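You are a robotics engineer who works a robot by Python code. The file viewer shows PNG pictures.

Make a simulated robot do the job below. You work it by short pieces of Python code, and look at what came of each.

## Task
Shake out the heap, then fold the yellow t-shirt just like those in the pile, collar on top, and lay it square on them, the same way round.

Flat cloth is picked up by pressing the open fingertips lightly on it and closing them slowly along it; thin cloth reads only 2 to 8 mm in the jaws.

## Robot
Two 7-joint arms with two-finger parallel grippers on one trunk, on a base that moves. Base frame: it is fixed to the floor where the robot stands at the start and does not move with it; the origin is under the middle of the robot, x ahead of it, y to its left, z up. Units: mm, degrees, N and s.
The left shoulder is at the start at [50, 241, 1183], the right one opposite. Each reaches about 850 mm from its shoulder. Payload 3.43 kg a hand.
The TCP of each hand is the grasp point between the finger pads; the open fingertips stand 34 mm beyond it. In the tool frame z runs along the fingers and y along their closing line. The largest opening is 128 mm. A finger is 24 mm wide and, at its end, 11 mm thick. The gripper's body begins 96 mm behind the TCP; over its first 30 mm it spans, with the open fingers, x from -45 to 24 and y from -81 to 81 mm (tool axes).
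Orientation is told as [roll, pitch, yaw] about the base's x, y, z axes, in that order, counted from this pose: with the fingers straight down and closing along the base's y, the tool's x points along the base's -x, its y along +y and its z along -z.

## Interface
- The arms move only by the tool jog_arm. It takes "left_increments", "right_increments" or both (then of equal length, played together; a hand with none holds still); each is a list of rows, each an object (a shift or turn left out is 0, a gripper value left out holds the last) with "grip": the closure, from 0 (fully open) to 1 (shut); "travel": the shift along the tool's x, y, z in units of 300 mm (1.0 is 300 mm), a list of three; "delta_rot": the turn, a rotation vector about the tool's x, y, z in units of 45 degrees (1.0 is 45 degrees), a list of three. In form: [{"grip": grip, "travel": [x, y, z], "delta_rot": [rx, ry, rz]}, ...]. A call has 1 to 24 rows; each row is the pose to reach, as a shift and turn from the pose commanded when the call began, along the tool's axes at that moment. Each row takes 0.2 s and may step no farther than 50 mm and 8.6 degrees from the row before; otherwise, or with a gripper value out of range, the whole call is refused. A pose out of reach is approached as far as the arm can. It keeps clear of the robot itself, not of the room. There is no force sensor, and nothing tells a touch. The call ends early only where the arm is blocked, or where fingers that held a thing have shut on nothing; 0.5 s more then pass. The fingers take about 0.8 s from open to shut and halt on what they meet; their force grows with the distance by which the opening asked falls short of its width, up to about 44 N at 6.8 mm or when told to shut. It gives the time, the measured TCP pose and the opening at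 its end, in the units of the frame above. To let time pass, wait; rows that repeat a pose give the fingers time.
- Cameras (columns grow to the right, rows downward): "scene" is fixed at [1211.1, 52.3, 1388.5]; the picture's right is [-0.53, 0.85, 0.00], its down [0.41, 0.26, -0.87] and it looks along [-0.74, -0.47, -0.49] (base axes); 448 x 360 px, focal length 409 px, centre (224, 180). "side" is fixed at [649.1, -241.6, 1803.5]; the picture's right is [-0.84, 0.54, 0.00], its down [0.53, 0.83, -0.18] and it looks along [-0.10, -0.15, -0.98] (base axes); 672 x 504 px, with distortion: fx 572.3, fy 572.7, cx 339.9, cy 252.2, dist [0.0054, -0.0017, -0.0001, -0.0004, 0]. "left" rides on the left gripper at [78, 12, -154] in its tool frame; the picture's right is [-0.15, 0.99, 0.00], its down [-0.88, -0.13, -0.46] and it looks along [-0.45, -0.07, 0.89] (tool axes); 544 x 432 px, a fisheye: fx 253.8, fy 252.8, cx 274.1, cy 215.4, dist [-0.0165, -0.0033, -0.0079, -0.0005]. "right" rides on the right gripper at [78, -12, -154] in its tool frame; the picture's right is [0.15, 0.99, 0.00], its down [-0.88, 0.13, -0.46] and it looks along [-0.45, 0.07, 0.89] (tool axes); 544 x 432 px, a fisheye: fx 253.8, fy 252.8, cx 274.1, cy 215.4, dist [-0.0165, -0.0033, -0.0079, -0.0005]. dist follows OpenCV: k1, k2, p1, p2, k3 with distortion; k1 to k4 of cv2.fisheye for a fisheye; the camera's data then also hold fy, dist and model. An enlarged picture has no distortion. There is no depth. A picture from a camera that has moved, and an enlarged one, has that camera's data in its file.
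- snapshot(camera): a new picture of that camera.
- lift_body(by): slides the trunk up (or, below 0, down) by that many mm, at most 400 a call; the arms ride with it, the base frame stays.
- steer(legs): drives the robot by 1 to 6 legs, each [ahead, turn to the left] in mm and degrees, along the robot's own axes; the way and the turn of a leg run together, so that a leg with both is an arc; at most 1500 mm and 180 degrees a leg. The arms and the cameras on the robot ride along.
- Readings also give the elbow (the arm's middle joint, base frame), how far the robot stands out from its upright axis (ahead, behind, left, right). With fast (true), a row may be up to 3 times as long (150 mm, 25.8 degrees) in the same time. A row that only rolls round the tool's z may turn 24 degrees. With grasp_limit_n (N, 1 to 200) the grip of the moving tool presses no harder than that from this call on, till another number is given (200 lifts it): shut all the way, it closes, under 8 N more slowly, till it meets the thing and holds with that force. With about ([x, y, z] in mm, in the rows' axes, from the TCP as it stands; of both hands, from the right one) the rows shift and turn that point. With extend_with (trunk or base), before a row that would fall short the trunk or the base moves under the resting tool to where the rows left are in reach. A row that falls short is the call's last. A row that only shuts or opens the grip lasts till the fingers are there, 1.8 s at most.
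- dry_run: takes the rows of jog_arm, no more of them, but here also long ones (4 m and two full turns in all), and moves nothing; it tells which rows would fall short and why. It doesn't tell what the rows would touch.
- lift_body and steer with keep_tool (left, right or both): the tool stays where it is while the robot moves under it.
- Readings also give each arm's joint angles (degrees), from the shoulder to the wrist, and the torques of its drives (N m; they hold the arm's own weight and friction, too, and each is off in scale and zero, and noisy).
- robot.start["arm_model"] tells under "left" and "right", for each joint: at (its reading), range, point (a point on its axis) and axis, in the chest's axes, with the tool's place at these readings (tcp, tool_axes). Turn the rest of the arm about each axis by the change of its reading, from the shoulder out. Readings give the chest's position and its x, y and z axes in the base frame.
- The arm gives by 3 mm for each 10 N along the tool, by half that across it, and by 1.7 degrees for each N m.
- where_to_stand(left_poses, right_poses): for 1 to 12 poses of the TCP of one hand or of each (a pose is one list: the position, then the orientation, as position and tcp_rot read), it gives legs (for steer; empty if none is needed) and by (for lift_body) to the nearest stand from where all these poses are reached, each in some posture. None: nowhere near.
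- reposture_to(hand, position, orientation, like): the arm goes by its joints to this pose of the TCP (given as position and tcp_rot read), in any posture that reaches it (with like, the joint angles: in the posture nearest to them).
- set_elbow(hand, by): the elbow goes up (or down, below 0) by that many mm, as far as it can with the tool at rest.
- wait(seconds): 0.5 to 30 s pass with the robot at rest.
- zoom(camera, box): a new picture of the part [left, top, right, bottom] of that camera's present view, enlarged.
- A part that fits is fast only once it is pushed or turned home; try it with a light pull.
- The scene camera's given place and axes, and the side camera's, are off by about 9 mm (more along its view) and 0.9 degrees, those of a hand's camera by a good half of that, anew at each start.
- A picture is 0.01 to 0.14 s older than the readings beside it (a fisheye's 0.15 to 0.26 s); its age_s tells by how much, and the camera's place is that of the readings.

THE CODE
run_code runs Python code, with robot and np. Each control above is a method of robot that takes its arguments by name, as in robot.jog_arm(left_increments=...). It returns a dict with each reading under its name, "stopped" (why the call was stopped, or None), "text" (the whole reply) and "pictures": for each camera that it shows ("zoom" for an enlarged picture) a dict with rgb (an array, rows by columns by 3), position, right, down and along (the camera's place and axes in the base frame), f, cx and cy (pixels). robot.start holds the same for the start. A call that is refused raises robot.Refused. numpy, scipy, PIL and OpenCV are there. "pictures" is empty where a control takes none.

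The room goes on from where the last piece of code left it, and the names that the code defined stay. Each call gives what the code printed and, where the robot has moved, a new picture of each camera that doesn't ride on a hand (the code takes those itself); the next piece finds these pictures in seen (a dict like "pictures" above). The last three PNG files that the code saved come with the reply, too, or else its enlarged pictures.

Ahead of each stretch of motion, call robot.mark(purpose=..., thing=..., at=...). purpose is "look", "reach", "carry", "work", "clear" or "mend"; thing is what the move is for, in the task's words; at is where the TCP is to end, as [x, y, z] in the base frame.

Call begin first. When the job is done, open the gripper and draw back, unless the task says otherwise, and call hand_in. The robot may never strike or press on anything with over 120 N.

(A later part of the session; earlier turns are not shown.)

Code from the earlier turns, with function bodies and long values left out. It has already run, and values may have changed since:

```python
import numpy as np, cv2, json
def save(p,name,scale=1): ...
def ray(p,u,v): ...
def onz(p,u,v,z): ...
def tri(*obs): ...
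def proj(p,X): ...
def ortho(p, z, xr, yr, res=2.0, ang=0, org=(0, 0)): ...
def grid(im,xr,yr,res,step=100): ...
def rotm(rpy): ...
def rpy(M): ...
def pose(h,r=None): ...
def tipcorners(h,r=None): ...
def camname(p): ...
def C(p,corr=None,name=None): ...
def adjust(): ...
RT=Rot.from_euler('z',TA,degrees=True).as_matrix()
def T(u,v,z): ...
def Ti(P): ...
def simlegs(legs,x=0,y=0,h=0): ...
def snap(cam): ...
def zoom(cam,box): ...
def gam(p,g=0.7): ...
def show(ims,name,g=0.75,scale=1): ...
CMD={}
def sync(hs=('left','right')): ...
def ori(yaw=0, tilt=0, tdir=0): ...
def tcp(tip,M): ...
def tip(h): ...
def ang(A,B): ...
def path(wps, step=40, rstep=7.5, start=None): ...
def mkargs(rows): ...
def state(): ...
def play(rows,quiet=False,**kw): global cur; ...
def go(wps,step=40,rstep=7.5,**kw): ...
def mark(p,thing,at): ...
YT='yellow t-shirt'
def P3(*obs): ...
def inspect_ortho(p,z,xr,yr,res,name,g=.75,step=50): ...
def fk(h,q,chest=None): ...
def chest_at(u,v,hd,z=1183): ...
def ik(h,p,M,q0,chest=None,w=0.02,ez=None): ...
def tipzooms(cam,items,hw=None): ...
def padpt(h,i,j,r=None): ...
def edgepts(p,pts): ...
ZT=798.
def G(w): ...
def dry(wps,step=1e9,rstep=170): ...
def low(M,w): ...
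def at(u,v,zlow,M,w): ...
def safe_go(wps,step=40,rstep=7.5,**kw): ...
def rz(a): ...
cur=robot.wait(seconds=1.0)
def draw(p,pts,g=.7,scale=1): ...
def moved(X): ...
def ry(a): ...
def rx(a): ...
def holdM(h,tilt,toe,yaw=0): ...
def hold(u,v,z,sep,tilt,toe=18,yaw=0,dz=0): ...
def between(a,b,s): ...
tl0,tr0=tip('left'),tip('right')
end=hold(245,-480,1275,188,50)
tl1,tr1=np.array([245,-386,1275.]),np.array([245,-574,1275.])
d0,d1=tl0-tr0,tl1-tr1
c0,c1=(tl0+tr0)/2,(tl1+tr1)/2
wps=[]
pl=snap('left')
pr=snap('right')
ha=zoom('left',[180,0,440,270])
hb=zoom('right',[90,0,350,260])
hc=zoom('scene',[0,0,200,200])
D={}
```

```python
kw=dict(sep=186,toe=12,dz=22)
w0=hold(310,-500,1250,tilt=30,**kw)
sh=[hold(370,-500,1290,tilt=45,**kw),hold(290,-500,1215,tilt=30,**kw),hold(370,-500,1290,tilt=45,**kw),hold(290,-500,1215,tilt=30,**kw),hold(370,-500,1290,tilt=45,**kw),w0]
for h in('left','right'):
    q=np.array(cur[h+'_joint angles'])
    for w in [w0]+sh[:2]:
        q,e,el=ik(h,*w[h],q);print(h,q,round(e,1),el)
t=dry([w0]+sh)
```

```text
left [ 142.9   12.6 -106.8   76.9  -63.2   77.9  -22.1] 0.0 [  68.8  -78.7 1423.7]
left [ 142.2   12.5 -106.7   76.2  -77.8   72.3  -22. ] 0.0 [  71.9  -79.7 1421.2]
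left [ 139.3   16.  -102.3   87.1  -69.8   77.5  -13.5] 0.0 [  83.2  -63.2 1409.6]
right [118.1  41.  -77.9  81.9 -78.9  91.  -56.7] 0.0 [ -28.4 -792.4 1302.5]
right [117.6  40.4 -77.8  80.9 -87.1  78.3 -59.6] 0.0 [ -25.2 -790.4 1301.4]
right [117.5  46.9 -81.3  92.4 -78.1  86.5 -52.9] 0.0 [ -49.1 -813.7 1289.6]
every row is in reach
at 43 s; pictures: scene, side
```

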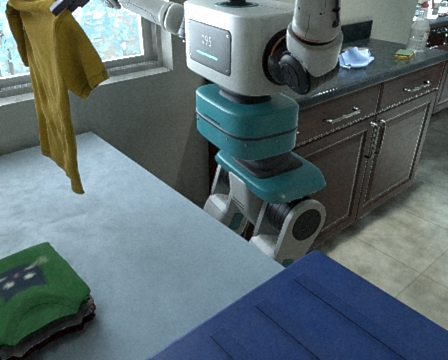

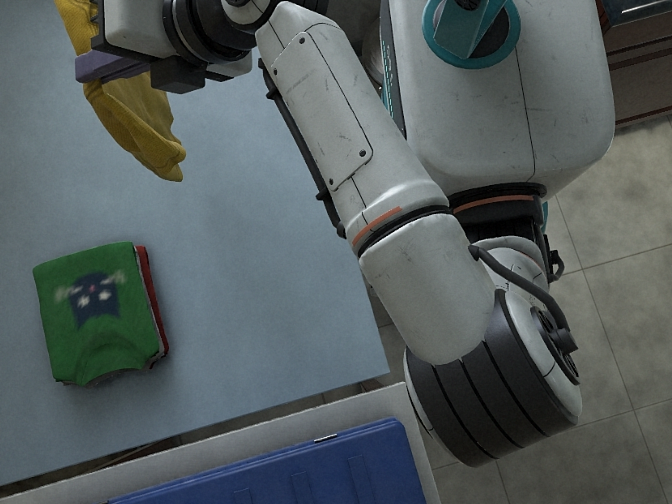

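```python
up=hold(360,-500,1325,tilt=48,**kw);dn=hold(300,-500,1215,tilt=28,**kw)
t=dry([dn,up,dn,w0])
if 'every row' in t:
    mark('work',YT,w0['left'][0])
    rows=path([dn],35,7)+path([up,up,dn,dn,up,up,dn,dn,up,up,dn,dn],149,25)
    print(len(rows))
    play(rows,fast=True)
    cur=robot.wait(seconds=2.0)
    ha=zoom('left',[180,0,440,270]);hb=zoom('right',[90,0,350,260])
    show([ha,hb],'a.png',.8,1.6)
```

```text
every row is in reach
16
left tip(uvz) [ 299.9 -407.3 1225.8] err [-0.1 -0.3 -0.2] 0.1 w 2.5 q [143, 14, -110, 83, -62, 74, -19] elb [70, -72, 1422]
right tip(uvz) [ 299.1 -593.5 1202.9] err [-1.1 -0.3 -1.2] 0.6 w 2.9 q [114, 44, -76, 88, -80, 90, -54] elb [-32, -805, 1281]
t 46.8 chest [-216.7 -323.5 1181.9]
at 50 s; pictures: scene, side, a.png
```

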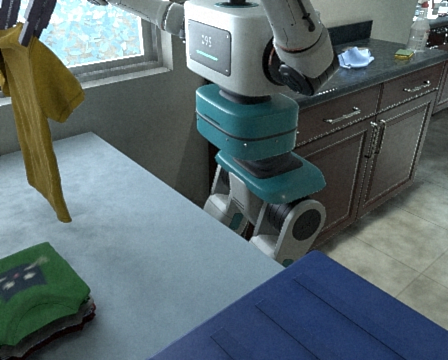

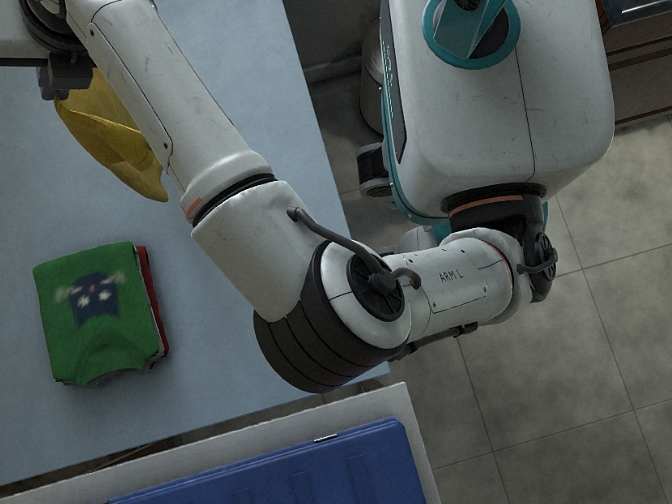

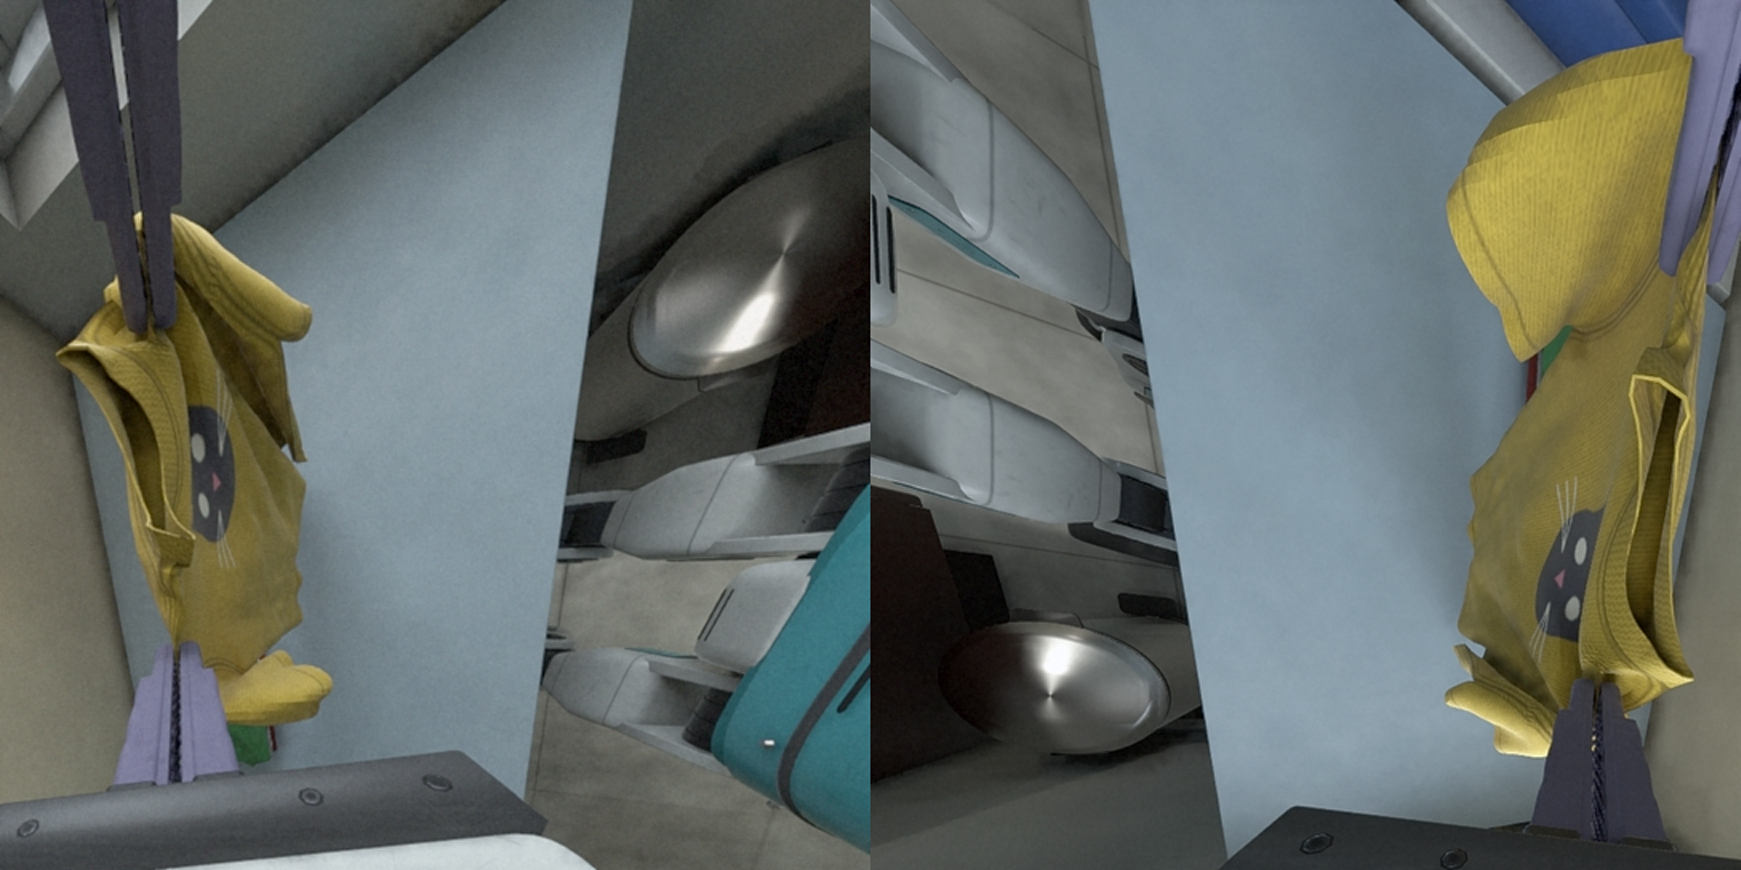

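```python
MLh=holdM('left',58,8);pLh=tcp(T(330,-440,1310),MLh)
MRp=ori(-140,85,40);pRp=tcp(T(215,-590,1110),MRp)
for h,p,M in(('left',pLh,MLh),('right',pRp,MRp)): print(h,ik(h,p,M,np.array(cur[h+'_joint angles'])))
# first half: left rises, right follows on an arc below it; then the right opens and draws back
M1=holdM('right',55,35)
w1={'left':(pLh,MLh),'right':(tcp(T(320,-560,1185),M1),M1)}
w2={'right':(None,None,G(46))}
w3={'right':(pRp,MRp)}
print(np.linalg.norm(np.array([330,-440,1310])-[320,-560,1185]))
t=dry([w1,w3])
if 'every row' in t:
    mark('mend',YT,pRp)
    go([w1,w2,w3],35,7)
    cur=robot.wait(seconds=1.5)
    pl=snap('left');pr=snap('right');show([pl,pr],'a.png',.8,1.5)
```

```text
left (array([ 148.7,    6.2, -107.9,   87.2,  -88.8,   72.5,   -4. ]), np.float64(0.0062204665294989326), array([  40.2, -108.6, 1443.8]))
right (array([ 110.8,   95.1, -120.3,  129.8,   -3.6,   14.2,  -95.4]), np.float64(0.09139494772747964), array([-268.1, -874.4, 1168.7]))
173.5655495770978
every row is in reach
left tip(uvz) [ 330.  -440.  1309.9] err [ 0.1  0.  -0. ] 0.1 w 2.5 q [154, 4, -114, 87, -83, 67, -4] elb [16, -115, 1457]
right tip(uvz) [ 214.5 -590.  1108.9] err [-0.5  0.  -1.3] 0.2 w 45.4 q [65, 95, -77, 130, 16, 15, -114] elb [-265, -875, 1188]
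t 55.7 chest [-216.7 -323.6 1181.9]
at 58 s; pictures: scene, side, a.png
```

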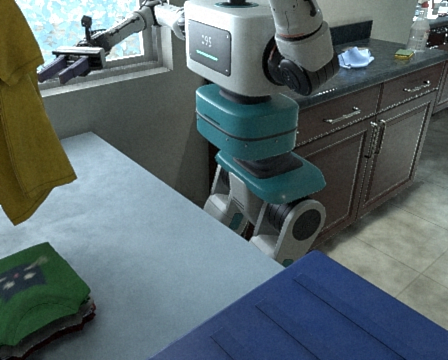

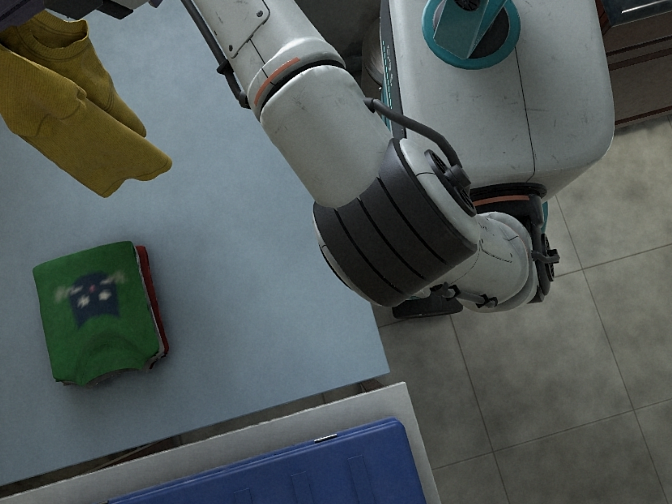

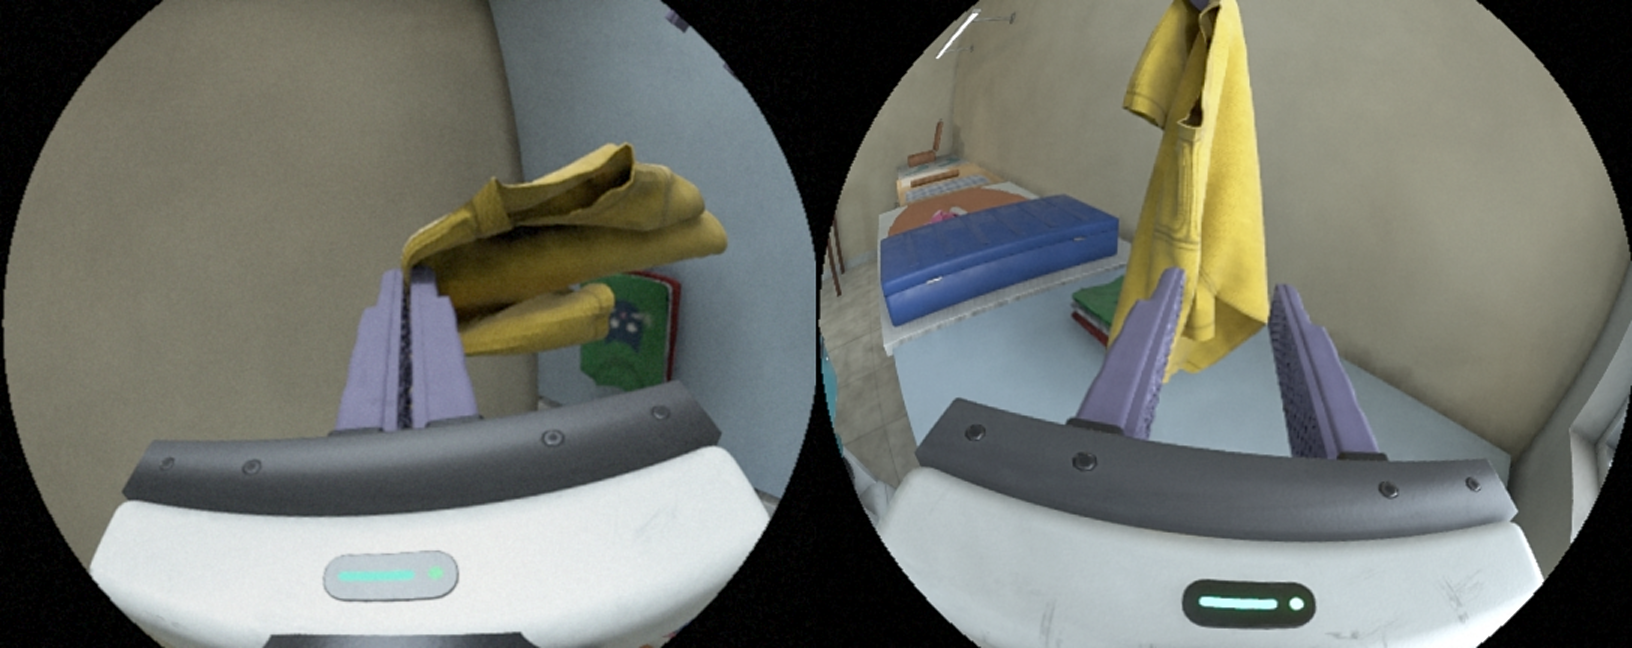

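```python
ga=zoom('right',[190,60,310,200]);gb=zoom('side',[0,0,180,140]);gc=zoom('left',[370,80,500,180])
show([ga,gc],'a.png',.9,1.6);show([gb],'b.png',.6,1.6)
```

```text
at 58 s; pictures: a.png, b.png
```

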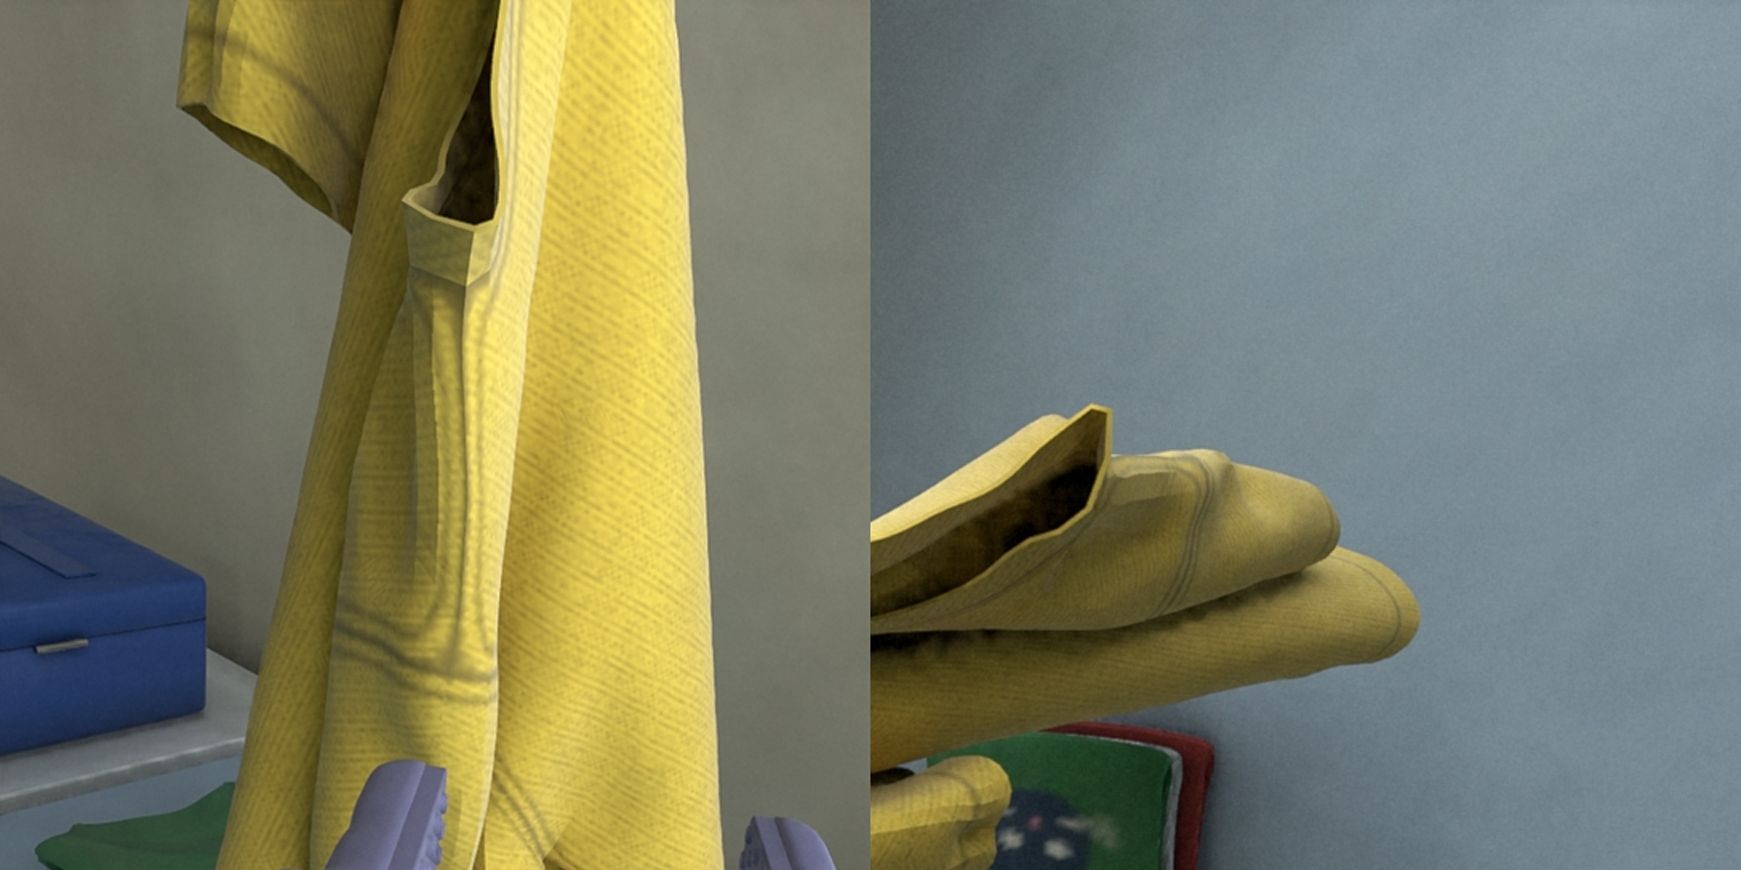

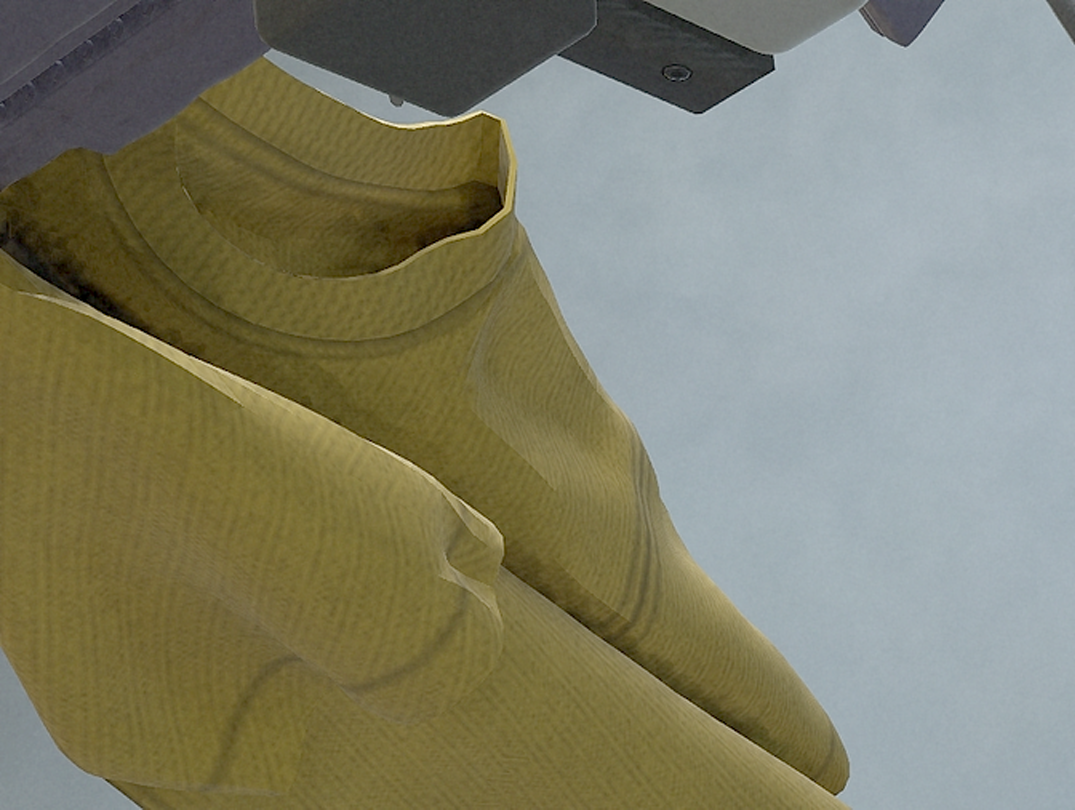

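```python
k=1.6
n,e=P3((ga,475/k,228/k),(gc,(1110-870)/k,409/k),(gb,503/k,121/k));print(n,e)
a,e=P3((ga,472/k,668/k),(gc,(1213-870)/k,454/k),(gb,634/k,428/k));print(a,e)
b,e=P3((ga,468/k,287/k),(gc,(1112-870)/k,457/k));print(b,e)
c,e=P3((ga,338/k,622/k),(gc,(1165-870)/k,612/k),(gb,632/k,630/k));print(c,e)
s=(b-a)/np.linalg.norm(b-a);print(s,np.degrees(np.arctan2(*(c-a)[[1,0]])))
g=a+s*15
def frame(x,z):
    x=x/np.linalg.norm(x);z=z-x*(z@x);z=z/np.linalg.norm(z);return RT@np.stack([x,np.cross(z,x),z],1)
MR=frame(s,np.array([np.cos(np.radians(50)),np.sin(np.radians(50)),0]))
tipR=g+(RT.T@MR[:,2])*23-(RT.T@MR[:,1])*3
pR=tcp(T(*tipR),MR);print(tipR,ik('right',pR,MR,np.array(cur['right_joint angles'])))
t=dry([{'right':(pR-55*MR[:,2],MR)},{'right':(pR,MR)}])
```

```text
[ 260.8 -506.7 1188.5] [1.6 1.5 0.3]
[ 277.7 -495.4 1094.4] [4.7 2.  4.1]
[ 266.3 -498.1 1177.3] [0.4 0.4]
[ 286.2 -445.5 1089.8] [1.8 2.5 1.6]
[-0.1 -0.   1. ] 80.37313908570846
[ 287.9 -476.3 1111.6] (array([  52.1,   63.2,  -64.3,  115.5,   14.1,   13.9, -126.8]), np.float64(0.011468666208759751), array([-128.3, -856.4, 1093.1]))
every row is in reach
at 58 s; pictures: scene, side
```

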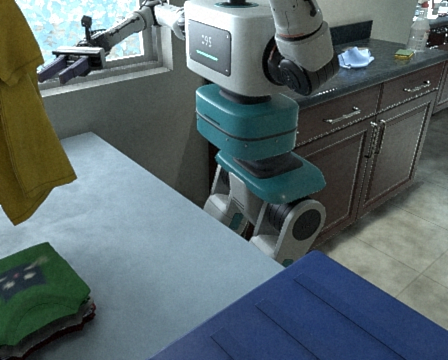

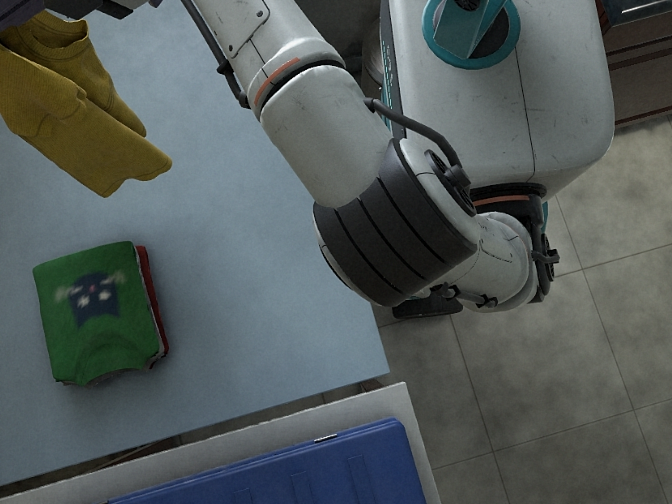

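```python
g=a+s*19
MR=frame(s,np.array([np.cos(np.radians(60)),np.sin(np.radians(60)),0]))
tipR=g+(RT.T@MR[:,2])*23-(RT.T@MR[:,1])*2
pR=tcp(T(*tipR),MR)
mark('reach',YT,pR)
safe_go([{'right':(pR-50*MR[:,2],MR,G(50))},{'right':(pR,MR),'step':20}],30,6)
ga=zoom('right',[215,130,335,250]);gb=zoom('side',[0,0,180,140]);gc=zoom('left',[370,60,500,180])
show([ga,gb,gc],'a.png',.8,1.1)
```

```text
left tip(uvz) [ 329.7 -440.2 1309.9] err [-0.3 -0.2 -0. ] 0.1 w 2.5 q [154, 4, -114, 87, -83, 67, -4] elb [16, -115, 1458]
right tip(uvz) [ 283.8 -475.1 1114.9] err [-0.9  0.1 -0.5] 0.3 w 48.5 q [68, 63, -80, 106, 12, 29, -121] elb [-107, -858, 1127]
t 59.7 chest [-216.9 -323.7 1182.5]
at 60 s; pictures: scene, side, a.png
```

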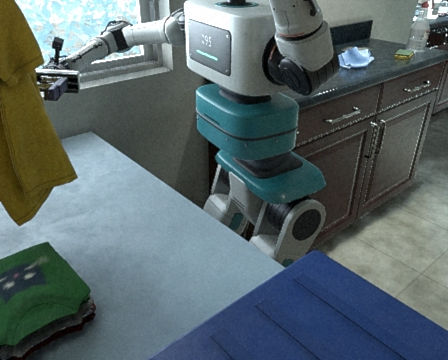

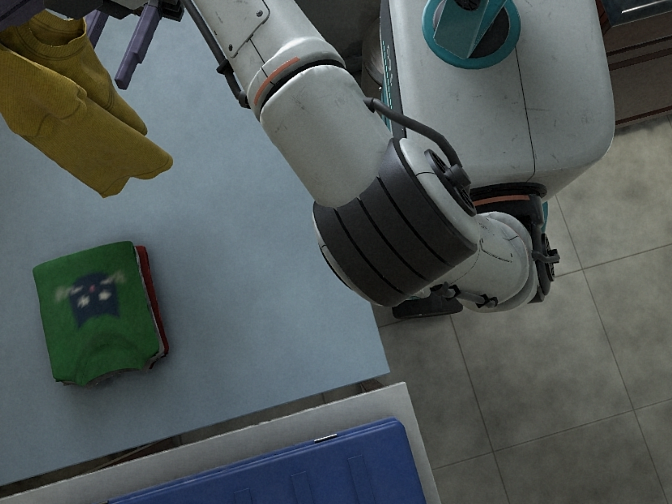

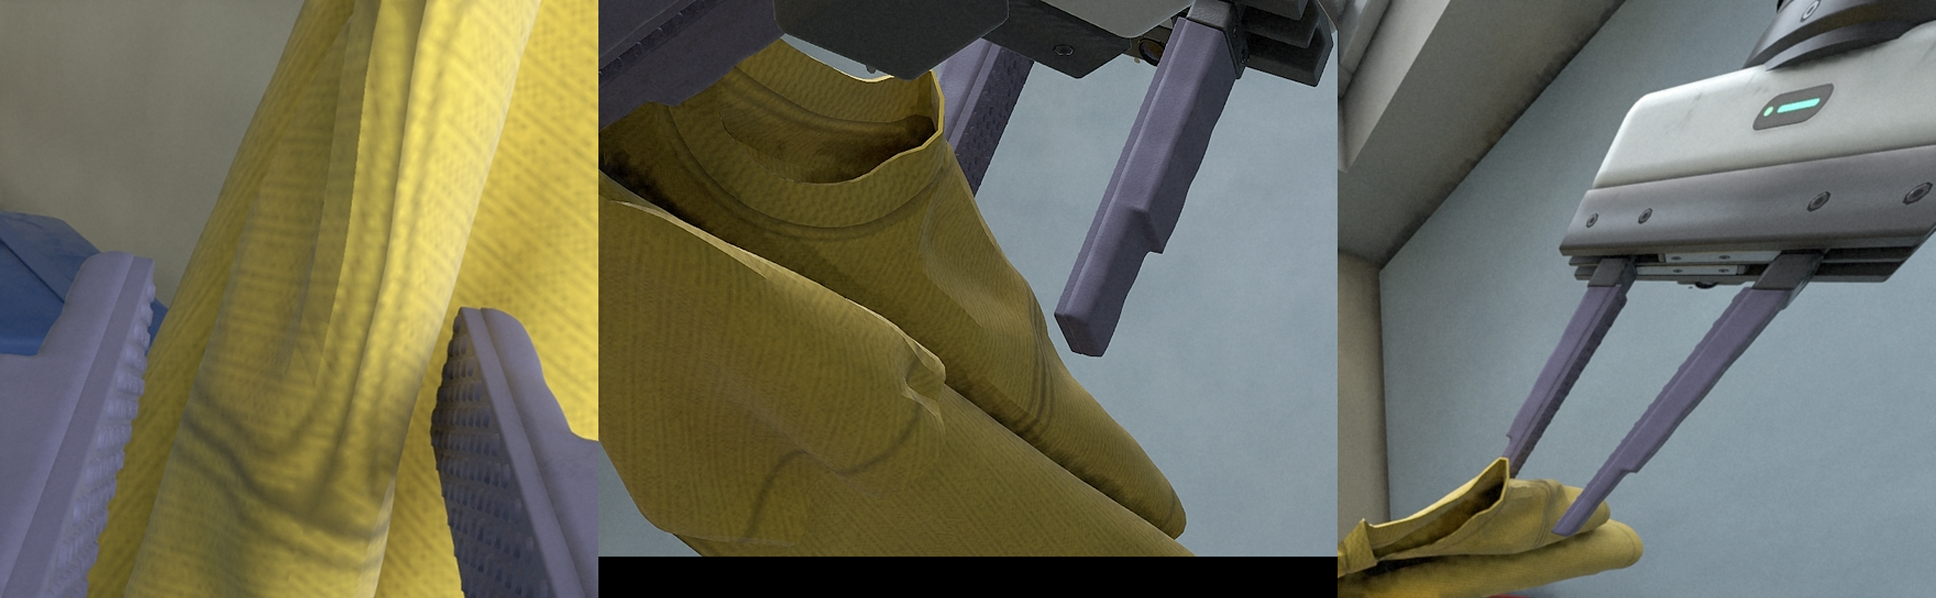

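```python
def hold(u,v,z,sep,tilt,toe=10,yaw=0,dz=0,flare=0):
    d=rz(yaw)@np.array([0,sep/2,0]);w={}
    for h,s in(('left',1),('right',-1)):
        M=holdM(h,tilt,toe,yaw-s*flare);w[h]=(tcp(T(u+s*d[0],v+s*d[1],z+s*dz/2),M),M)
    return w
go([{'right':(None,None,1.0)}])
end=hold(330,-520,1235,218,22,toe=4,flare=28)
tl0,tr0=tip('left'),tip('right');tl1,tr1=[Ti(end[h][0]+34*end[h][1][:,2]) for h in('left','right')]
d0,d1=tl0-tr0,tl1-tr1;c0,c1=(tl0+tr0)/2,(tl1+tr1)/2;L0,L1=np.linalg.norm(d0),np.linalg.norm(d1);print(L0,L1)
wps=[]
for s in (.25,.5,.75,1):
    om=np.arccos(d0@d1/L0/L1)
    d=(np.sin((1-s)*om)*d0/L0+np.sin(s*om)*d1/L1)/np.sin(om)*(L0+(L1-L0)*s)
    c=c0+(c1-c0)*s;w={}
    for h,sg in(('left',1),('right',-1)):
        M=between(CMD[h][1],end[h][1],s);w[h]=(tcp(T(*(c+sg*d/2)),M),M)
    wps.append(w)
for h in('left','right'):
    q=np.array(cur[h+'_joint angles'])
    for w in wps:
        q,e,el=ik(h,*w[h],q);print(h,q,round(e,1),el)
mark('work',YT,end['right'][0])
if safe_go(wps,30,7):
    cur=robot.wait(seconds=1.0)
    ha=zoom('left',[160,0,440,280]);hb=zoom('right',[90,0,370,280])
    show([ha,hb],'a.png',.8,1.6)
```

```text
left tip(uvz) [ 329.9 -439.9 1310. ] err [-0.1  0.1  0.1] 0.1 w 2.5 q [154, 4, -114, 87, -83, 67, -4] elb [16, -115, 1458]
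right tip(uvz) [ 283.9 -475.2 1114.6] err [-0.9  0.  -0.8] 0.3 w 2.5 q [68, 63, -80, 106, 12, 29, -121] elb [-107, -858, 1127]
t 61.0 chest [-216.7 -323.6 1182.5]
203.87159586171 218.00000000000006
left [ 146.6   11.2 -106.5   83.1  -79.4   72.6  -20.1] 0.0 [  52.6  -83.8 1436.3]
left [ 140.6   14.2 -101.3   77.8  -74.5   77.9  -33.6] 0.0 [  77.5  -72.1 1415.9]
left [135.3  13.9 -98.4  71.  -69.2  82.9 -45.1] 0.0 [  97.3  -77.1 1397.5]
left [130.2  10.2 -97.5  61.6 -64.   88.  -55.7] 0.0 [ 113.9 -100.4 1379.5]
right [ 93.6  63.5 -92.9  95.9 -17.5  44.8 -94.5] 0.0 [-100.9 -861.  1191.3]
right [109.6  56.1 -96.8  82.3 -34.8  64.6 -87.4] 0.0 [ -74.5 -843.1 1243.7]
right [120.9  44.  -99.9  67.4 -46.6  82.  -91.6] 0.0 [ -41.5 -803.2 1301. ]
right [ 129.1   29.9 -104.8   53.5  -56.7   93.6 -102.1] 0.0 [ -16.4 -743.2 1354. ]
left tip(uvz) [ 330.1 -411.4 1235.2] err [ 0.2 -0.3  0.3] 0.3 w 2.5 q [134, 9, -104, 61, -58, 85, -57] elb [102, -103, 1393]
right tip(uvz) [ 328.1 -629.7 1234.6] err [-2.1 -0.7 -0.4] 0.3 w 2.5 q [130, 30, -107, 55, -55, 92, -102] elb [-21, -745, 1358]
t 65.1 chest [-216.9 -323.7 1182.9]
at 67 s; pictures: scene, side, a.png
```

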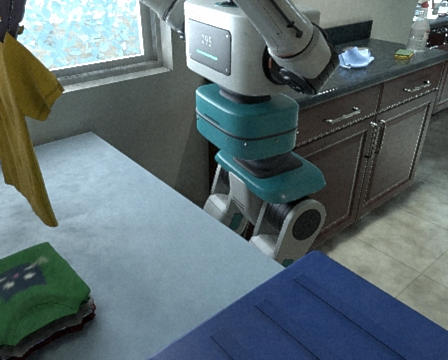

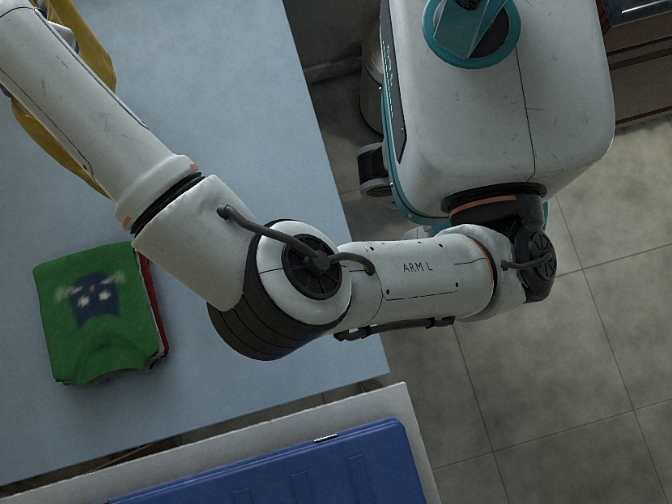

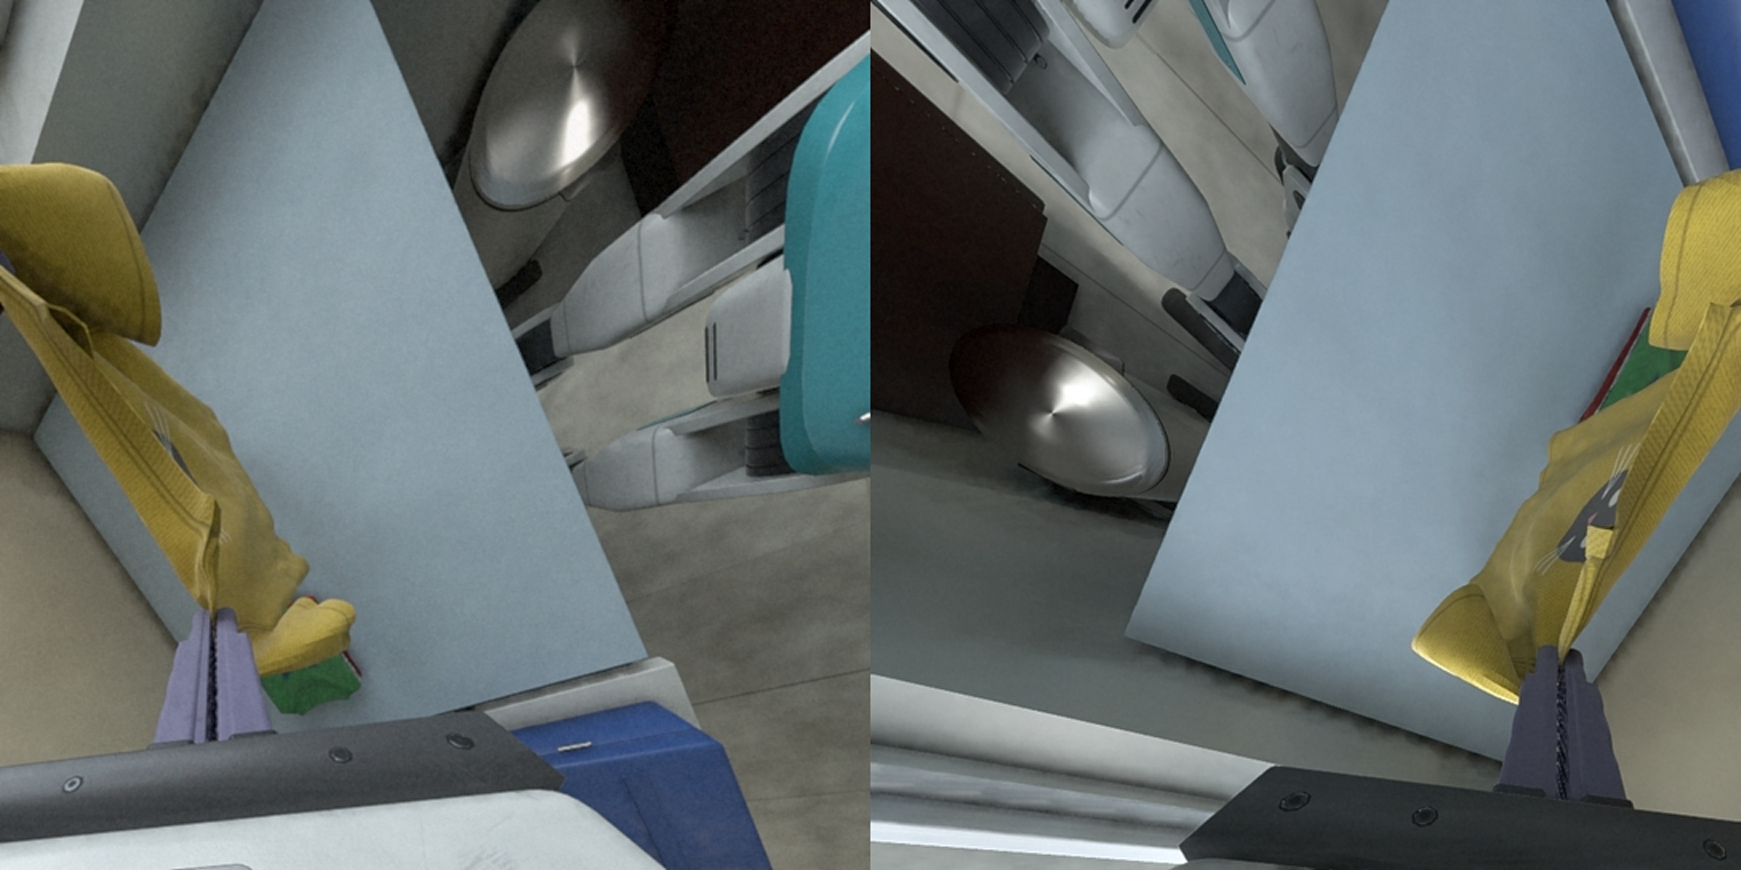

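```python
pl=snap('left');pr=snap('right');show([pl,pr],'a.png',.8,1.7)
hc=zoom('scene',[0,20,200,240]);show([hc],'c.png',.6,2)
k=1.6
print('R cuff top',*P3((ha,100/k,175/k),(hb,(1412-870)/k,650/k)))
print('R cuff bot',*P3((ha,157/k,345/k),(hb,(1470-870)/k,585/k)))
print('L cuff top',*P3((ha,355/k,610/k),(hb,(1672-870)/k,200/k)))
print('L cuff bot',*P3((ha,305/k,598/k),(hb,(1652-870)/k,343/k)))
print('L hem',*P3((ha,305/k,572/k),(hb,(1556-870)/k,436/k)))
```

```text
R cuff top [ 265.8 -687.  1147.8] [0.1 0.1]
R cuff bot [ 291.6 -622.8 1111.2] [6.9 6.9]
L cuff top [ 264.7 -353.4 1139.6] [2. 2.]
L cuff bot [ 308.8 -375.7 1096.7] [2.1 2.1]
L hem [ 339.4 -375.   843.6] [6. 6.]
at 67 s; pictures: a.png, c.png
```

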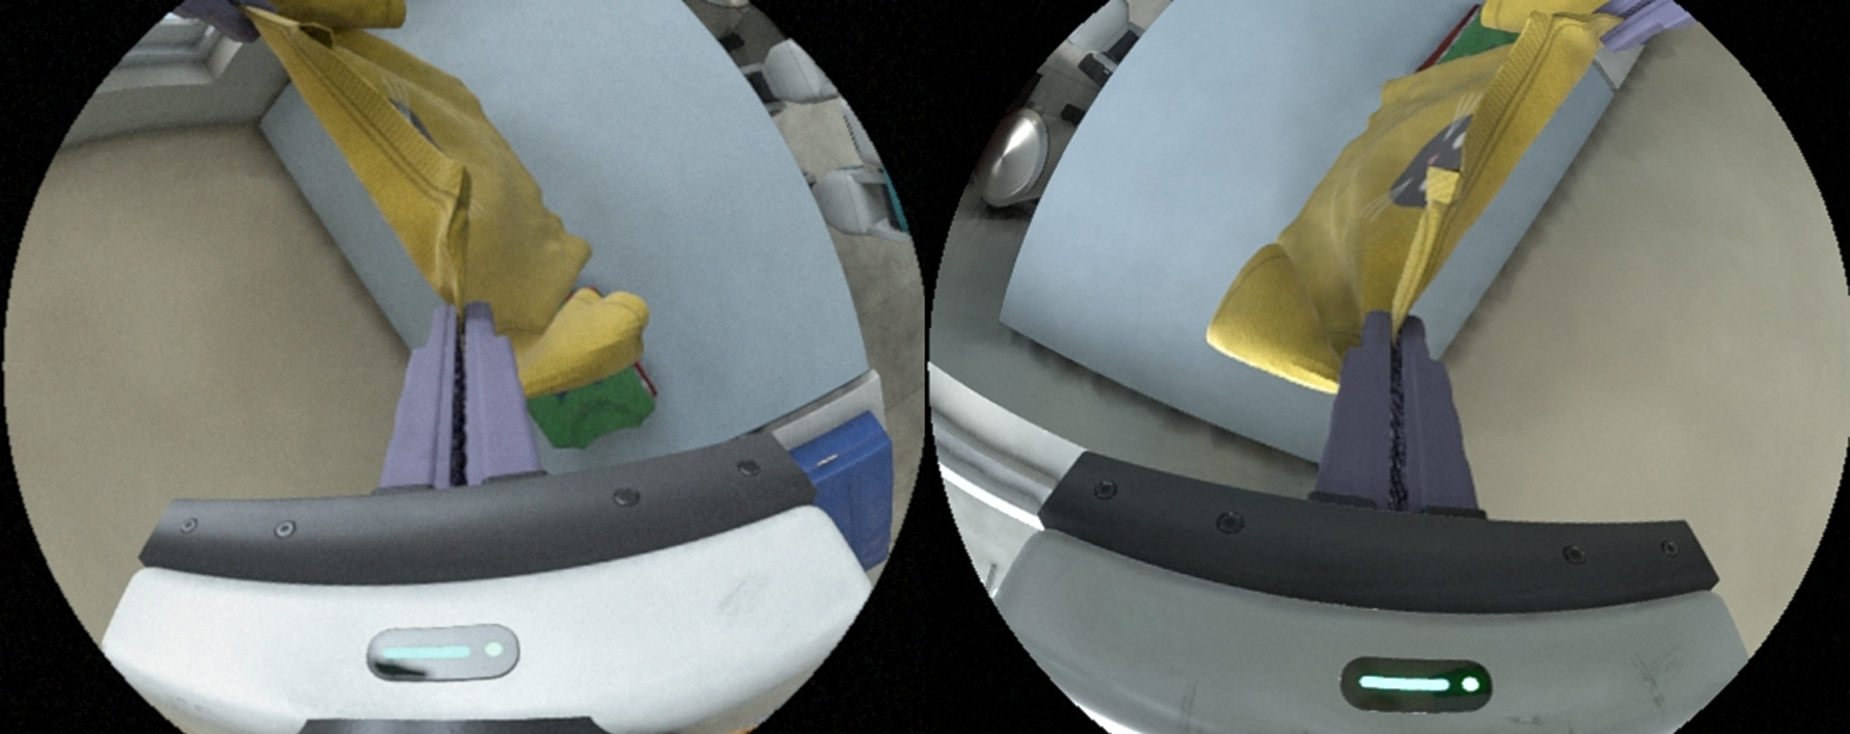

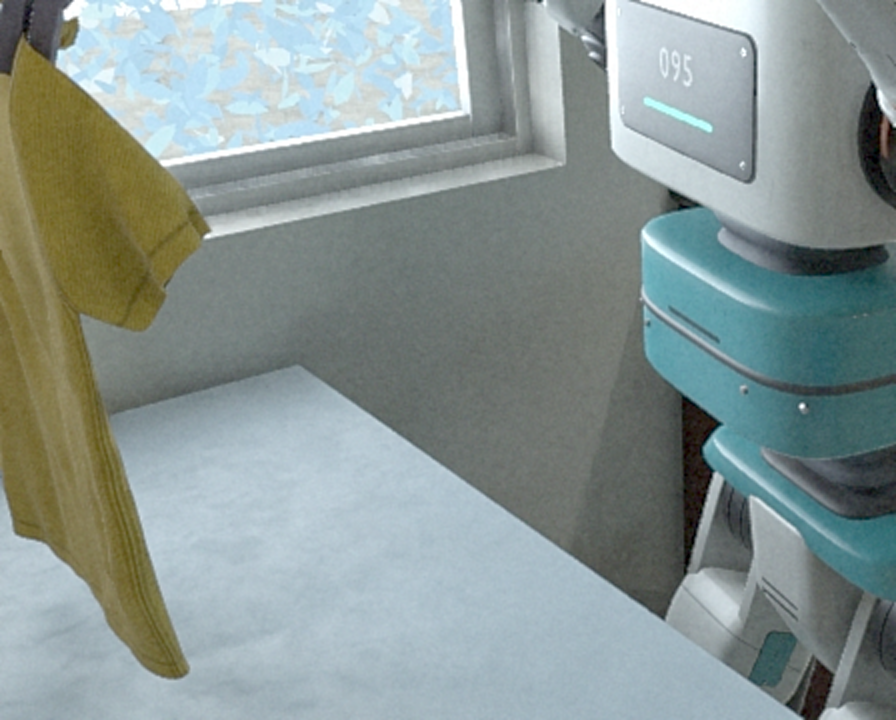

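```python
VC=-527
w1=hold(490,VC,1215,218,48,toe=6,flare=15)
w2=hold(455,VC,1165,218,42,toe=6,flare=15)
w3=hold(340,VC,1070,218,18,toe=5,flare=20)
w4=hold(235,VC,985,218,-12,toe=6,flare=20)
w5=hold(62,VC,812,218,0,toe=8,flare=10)
for h in('left','right'):
    q=np.array(cur[h+'_joint angles'])
    for w in (w1,w2,w3,w4,w5):
        q,e,el=ik(h,*w[h],q);print(h,q,round(e,1),el)
t=dry([w1,w2,w3,w4,w5])
if 'every row' in t:
    mark('work',YT,w4['right'][0])
    go([dict(w1,step=25),w2,w3,w4],30,7)
    pl=snap('left');pr=snap('right');show([pl,pr],'a.png',.8,1.7)
    hc=zoom('scene',[0,90,200,270]);show([hc],'c.png',.6,2)
```

```text
left [ 125.7   11.2 -111.    63.9  -83.8   56.3  -41.9] 0.0 [ 131.1  -96.5 1356.8]
left [ 123.8   13.5 -109.6   71.9  -85.2   59.4  -36.5] 0.0 [ 137.1  -85.3 1347.3]
left [ 118.5   12.9 -105.6   77.1  -71.9   73.1  -39.1] 0.0 [ 150.3  -91.7 1324.3]
left [ 106.6    4.8 -104.7   66.4  -56.5   88.5  -41.7] 0.0 [ 169.5 -139.1 1266.9]
left [  87.8    9.3 -108.3  115.  -102.7   66.5   18.2] 0.0 [ 183.1 -116.6 1165. ]
right [ 117.1   28.4 -103.3   47.8  -60.2   59.  -100.3] 0.0 [  18.2 -741.7 1307. ]
right [ 116.8   34.3 -104.9   60.2  -64.3   59.6  -93.5] 0.0 [   1.1 -767.4 1298.6]
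right [ 117.4   38.3 -109.2   73.4  -65.    76.5  -88.6] 0.0 [ -12.9 -783.6 1294.4]
right [ 111.9   31.3 -115.7   72.6  -60.8   94.3  -83.6] 0.0 [  20.3 -757.2 1277. ]
right [  95.4   69.1 -118.3  125.8  -95.6   65.3  -54. ] 0.0 [-131.7 -870.7 1185.4]
every row is in reach
left tip(uvz) [ 234.5 -418.1  985.1] err [-0.5 -0.   0.1] 0.2 w 2.5 q [112, 3, -113, 67, -49, 84, -44] elb [161, -145, 1289]
right tip(uvz) [ 233.6 -635.9  984.8] err [-1.4 -0.  -0.2] 0.2 w 2.5 q [116, 30, -123, 73, -56, 91, -86] elb [19, -751, 1293]
t 71.4 chest [-216.8 -323.4 1182.1]
at 73 s; pictures: scene, side, a.png, c.png
```

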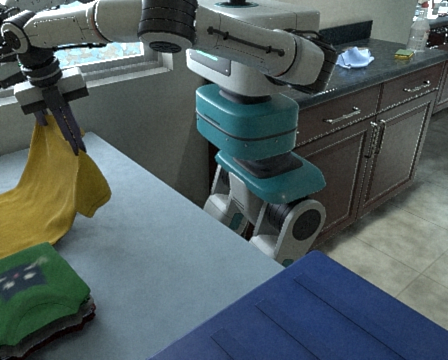

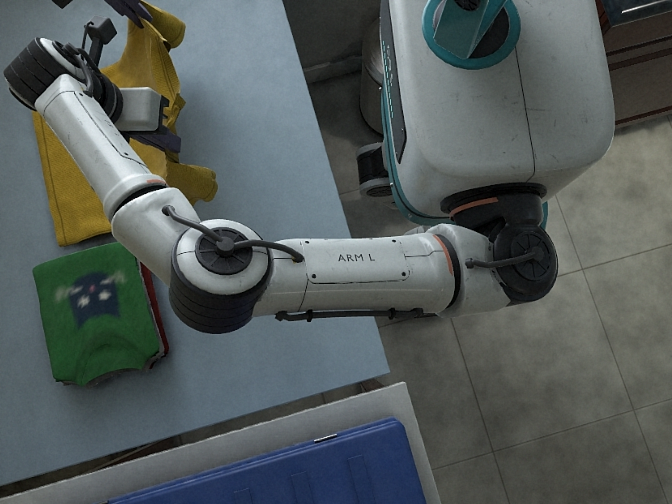

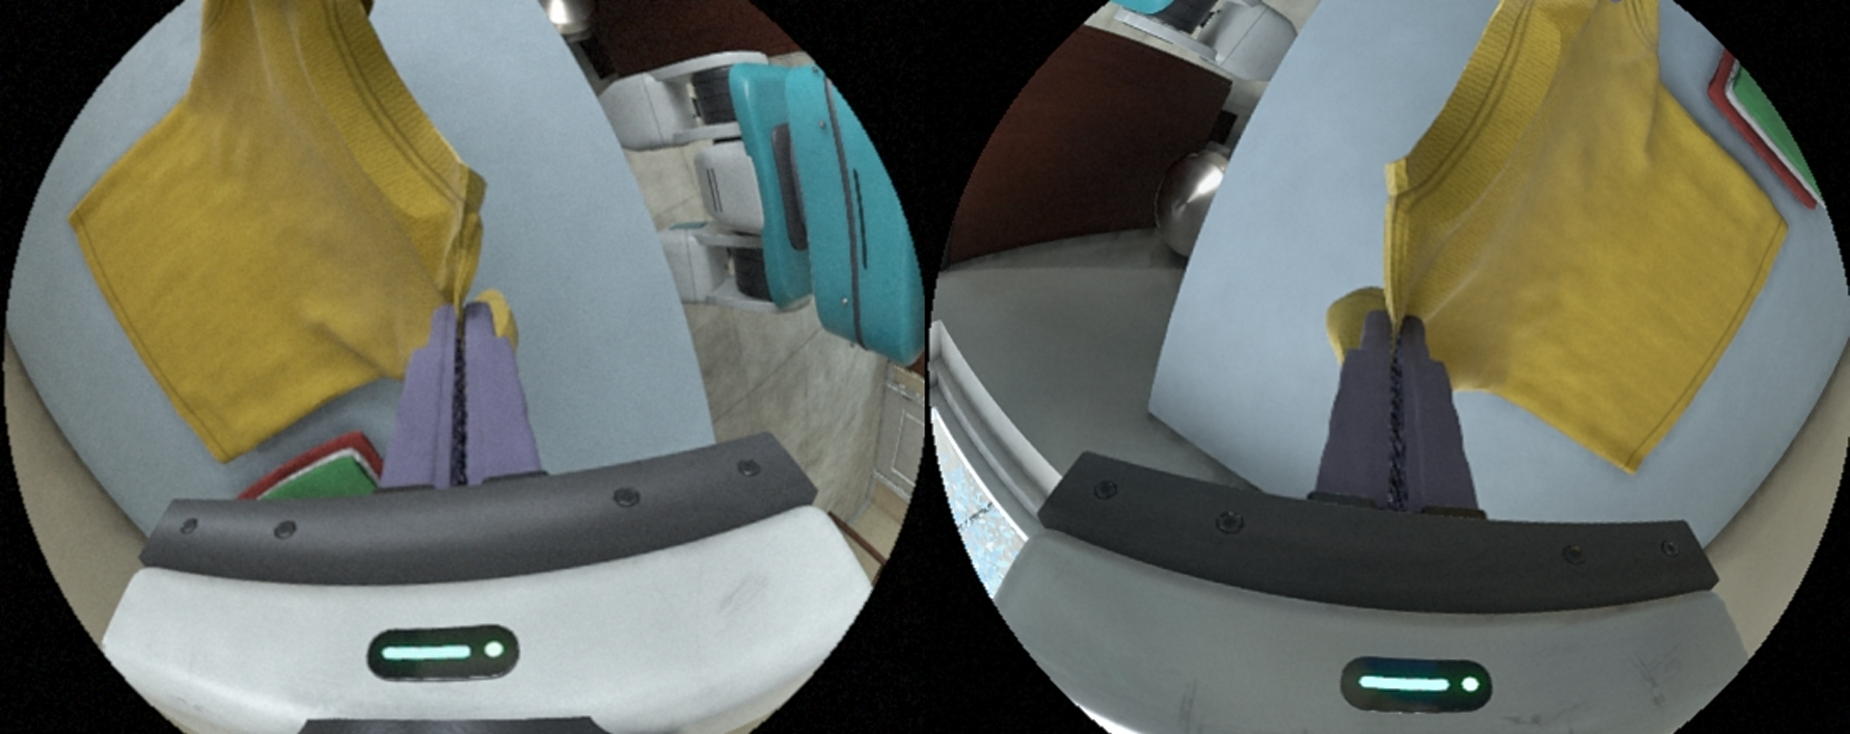

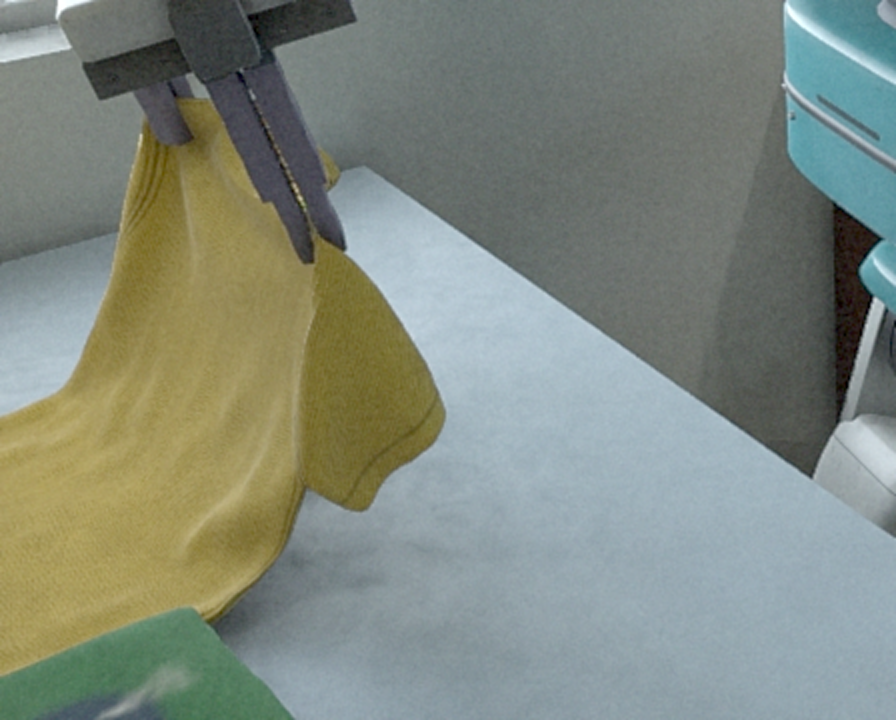

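```python
hs=zoom('side',[20,0,300,260]);show([hs],'a.png',.7,1.7)
hd=zoom('side',[150,130,250,230]);he=zoom('side',[110,0,210,100]);show([hd,he],'b.png',.7,1.3)
k=1.7
print('hemL',Ti(onz(C(pl),223/k,461/k,ZT+2)),Ti(onz(C(pr),(1787-925)/k,228/k,ZT+2)),Ti(onz(C(seen['side']),60,246,ZT+2)))
print('hemR',Ti(onz(C(pl),69/k,218/k,ZT+2)),Ti(onz(C(pr),(1634-925)/k,472/k,ZT+2)))
```

```text
hemL [ 510.8 -372.9  800. ] [ 510.1 -370.5  800. ] [ 511.4 -371.7  800. ]
hemR [ 514.  -688.1  800. ] [ 514.6 -683.5  800. ]
at 79 s; pictures: a.png, b.png
```

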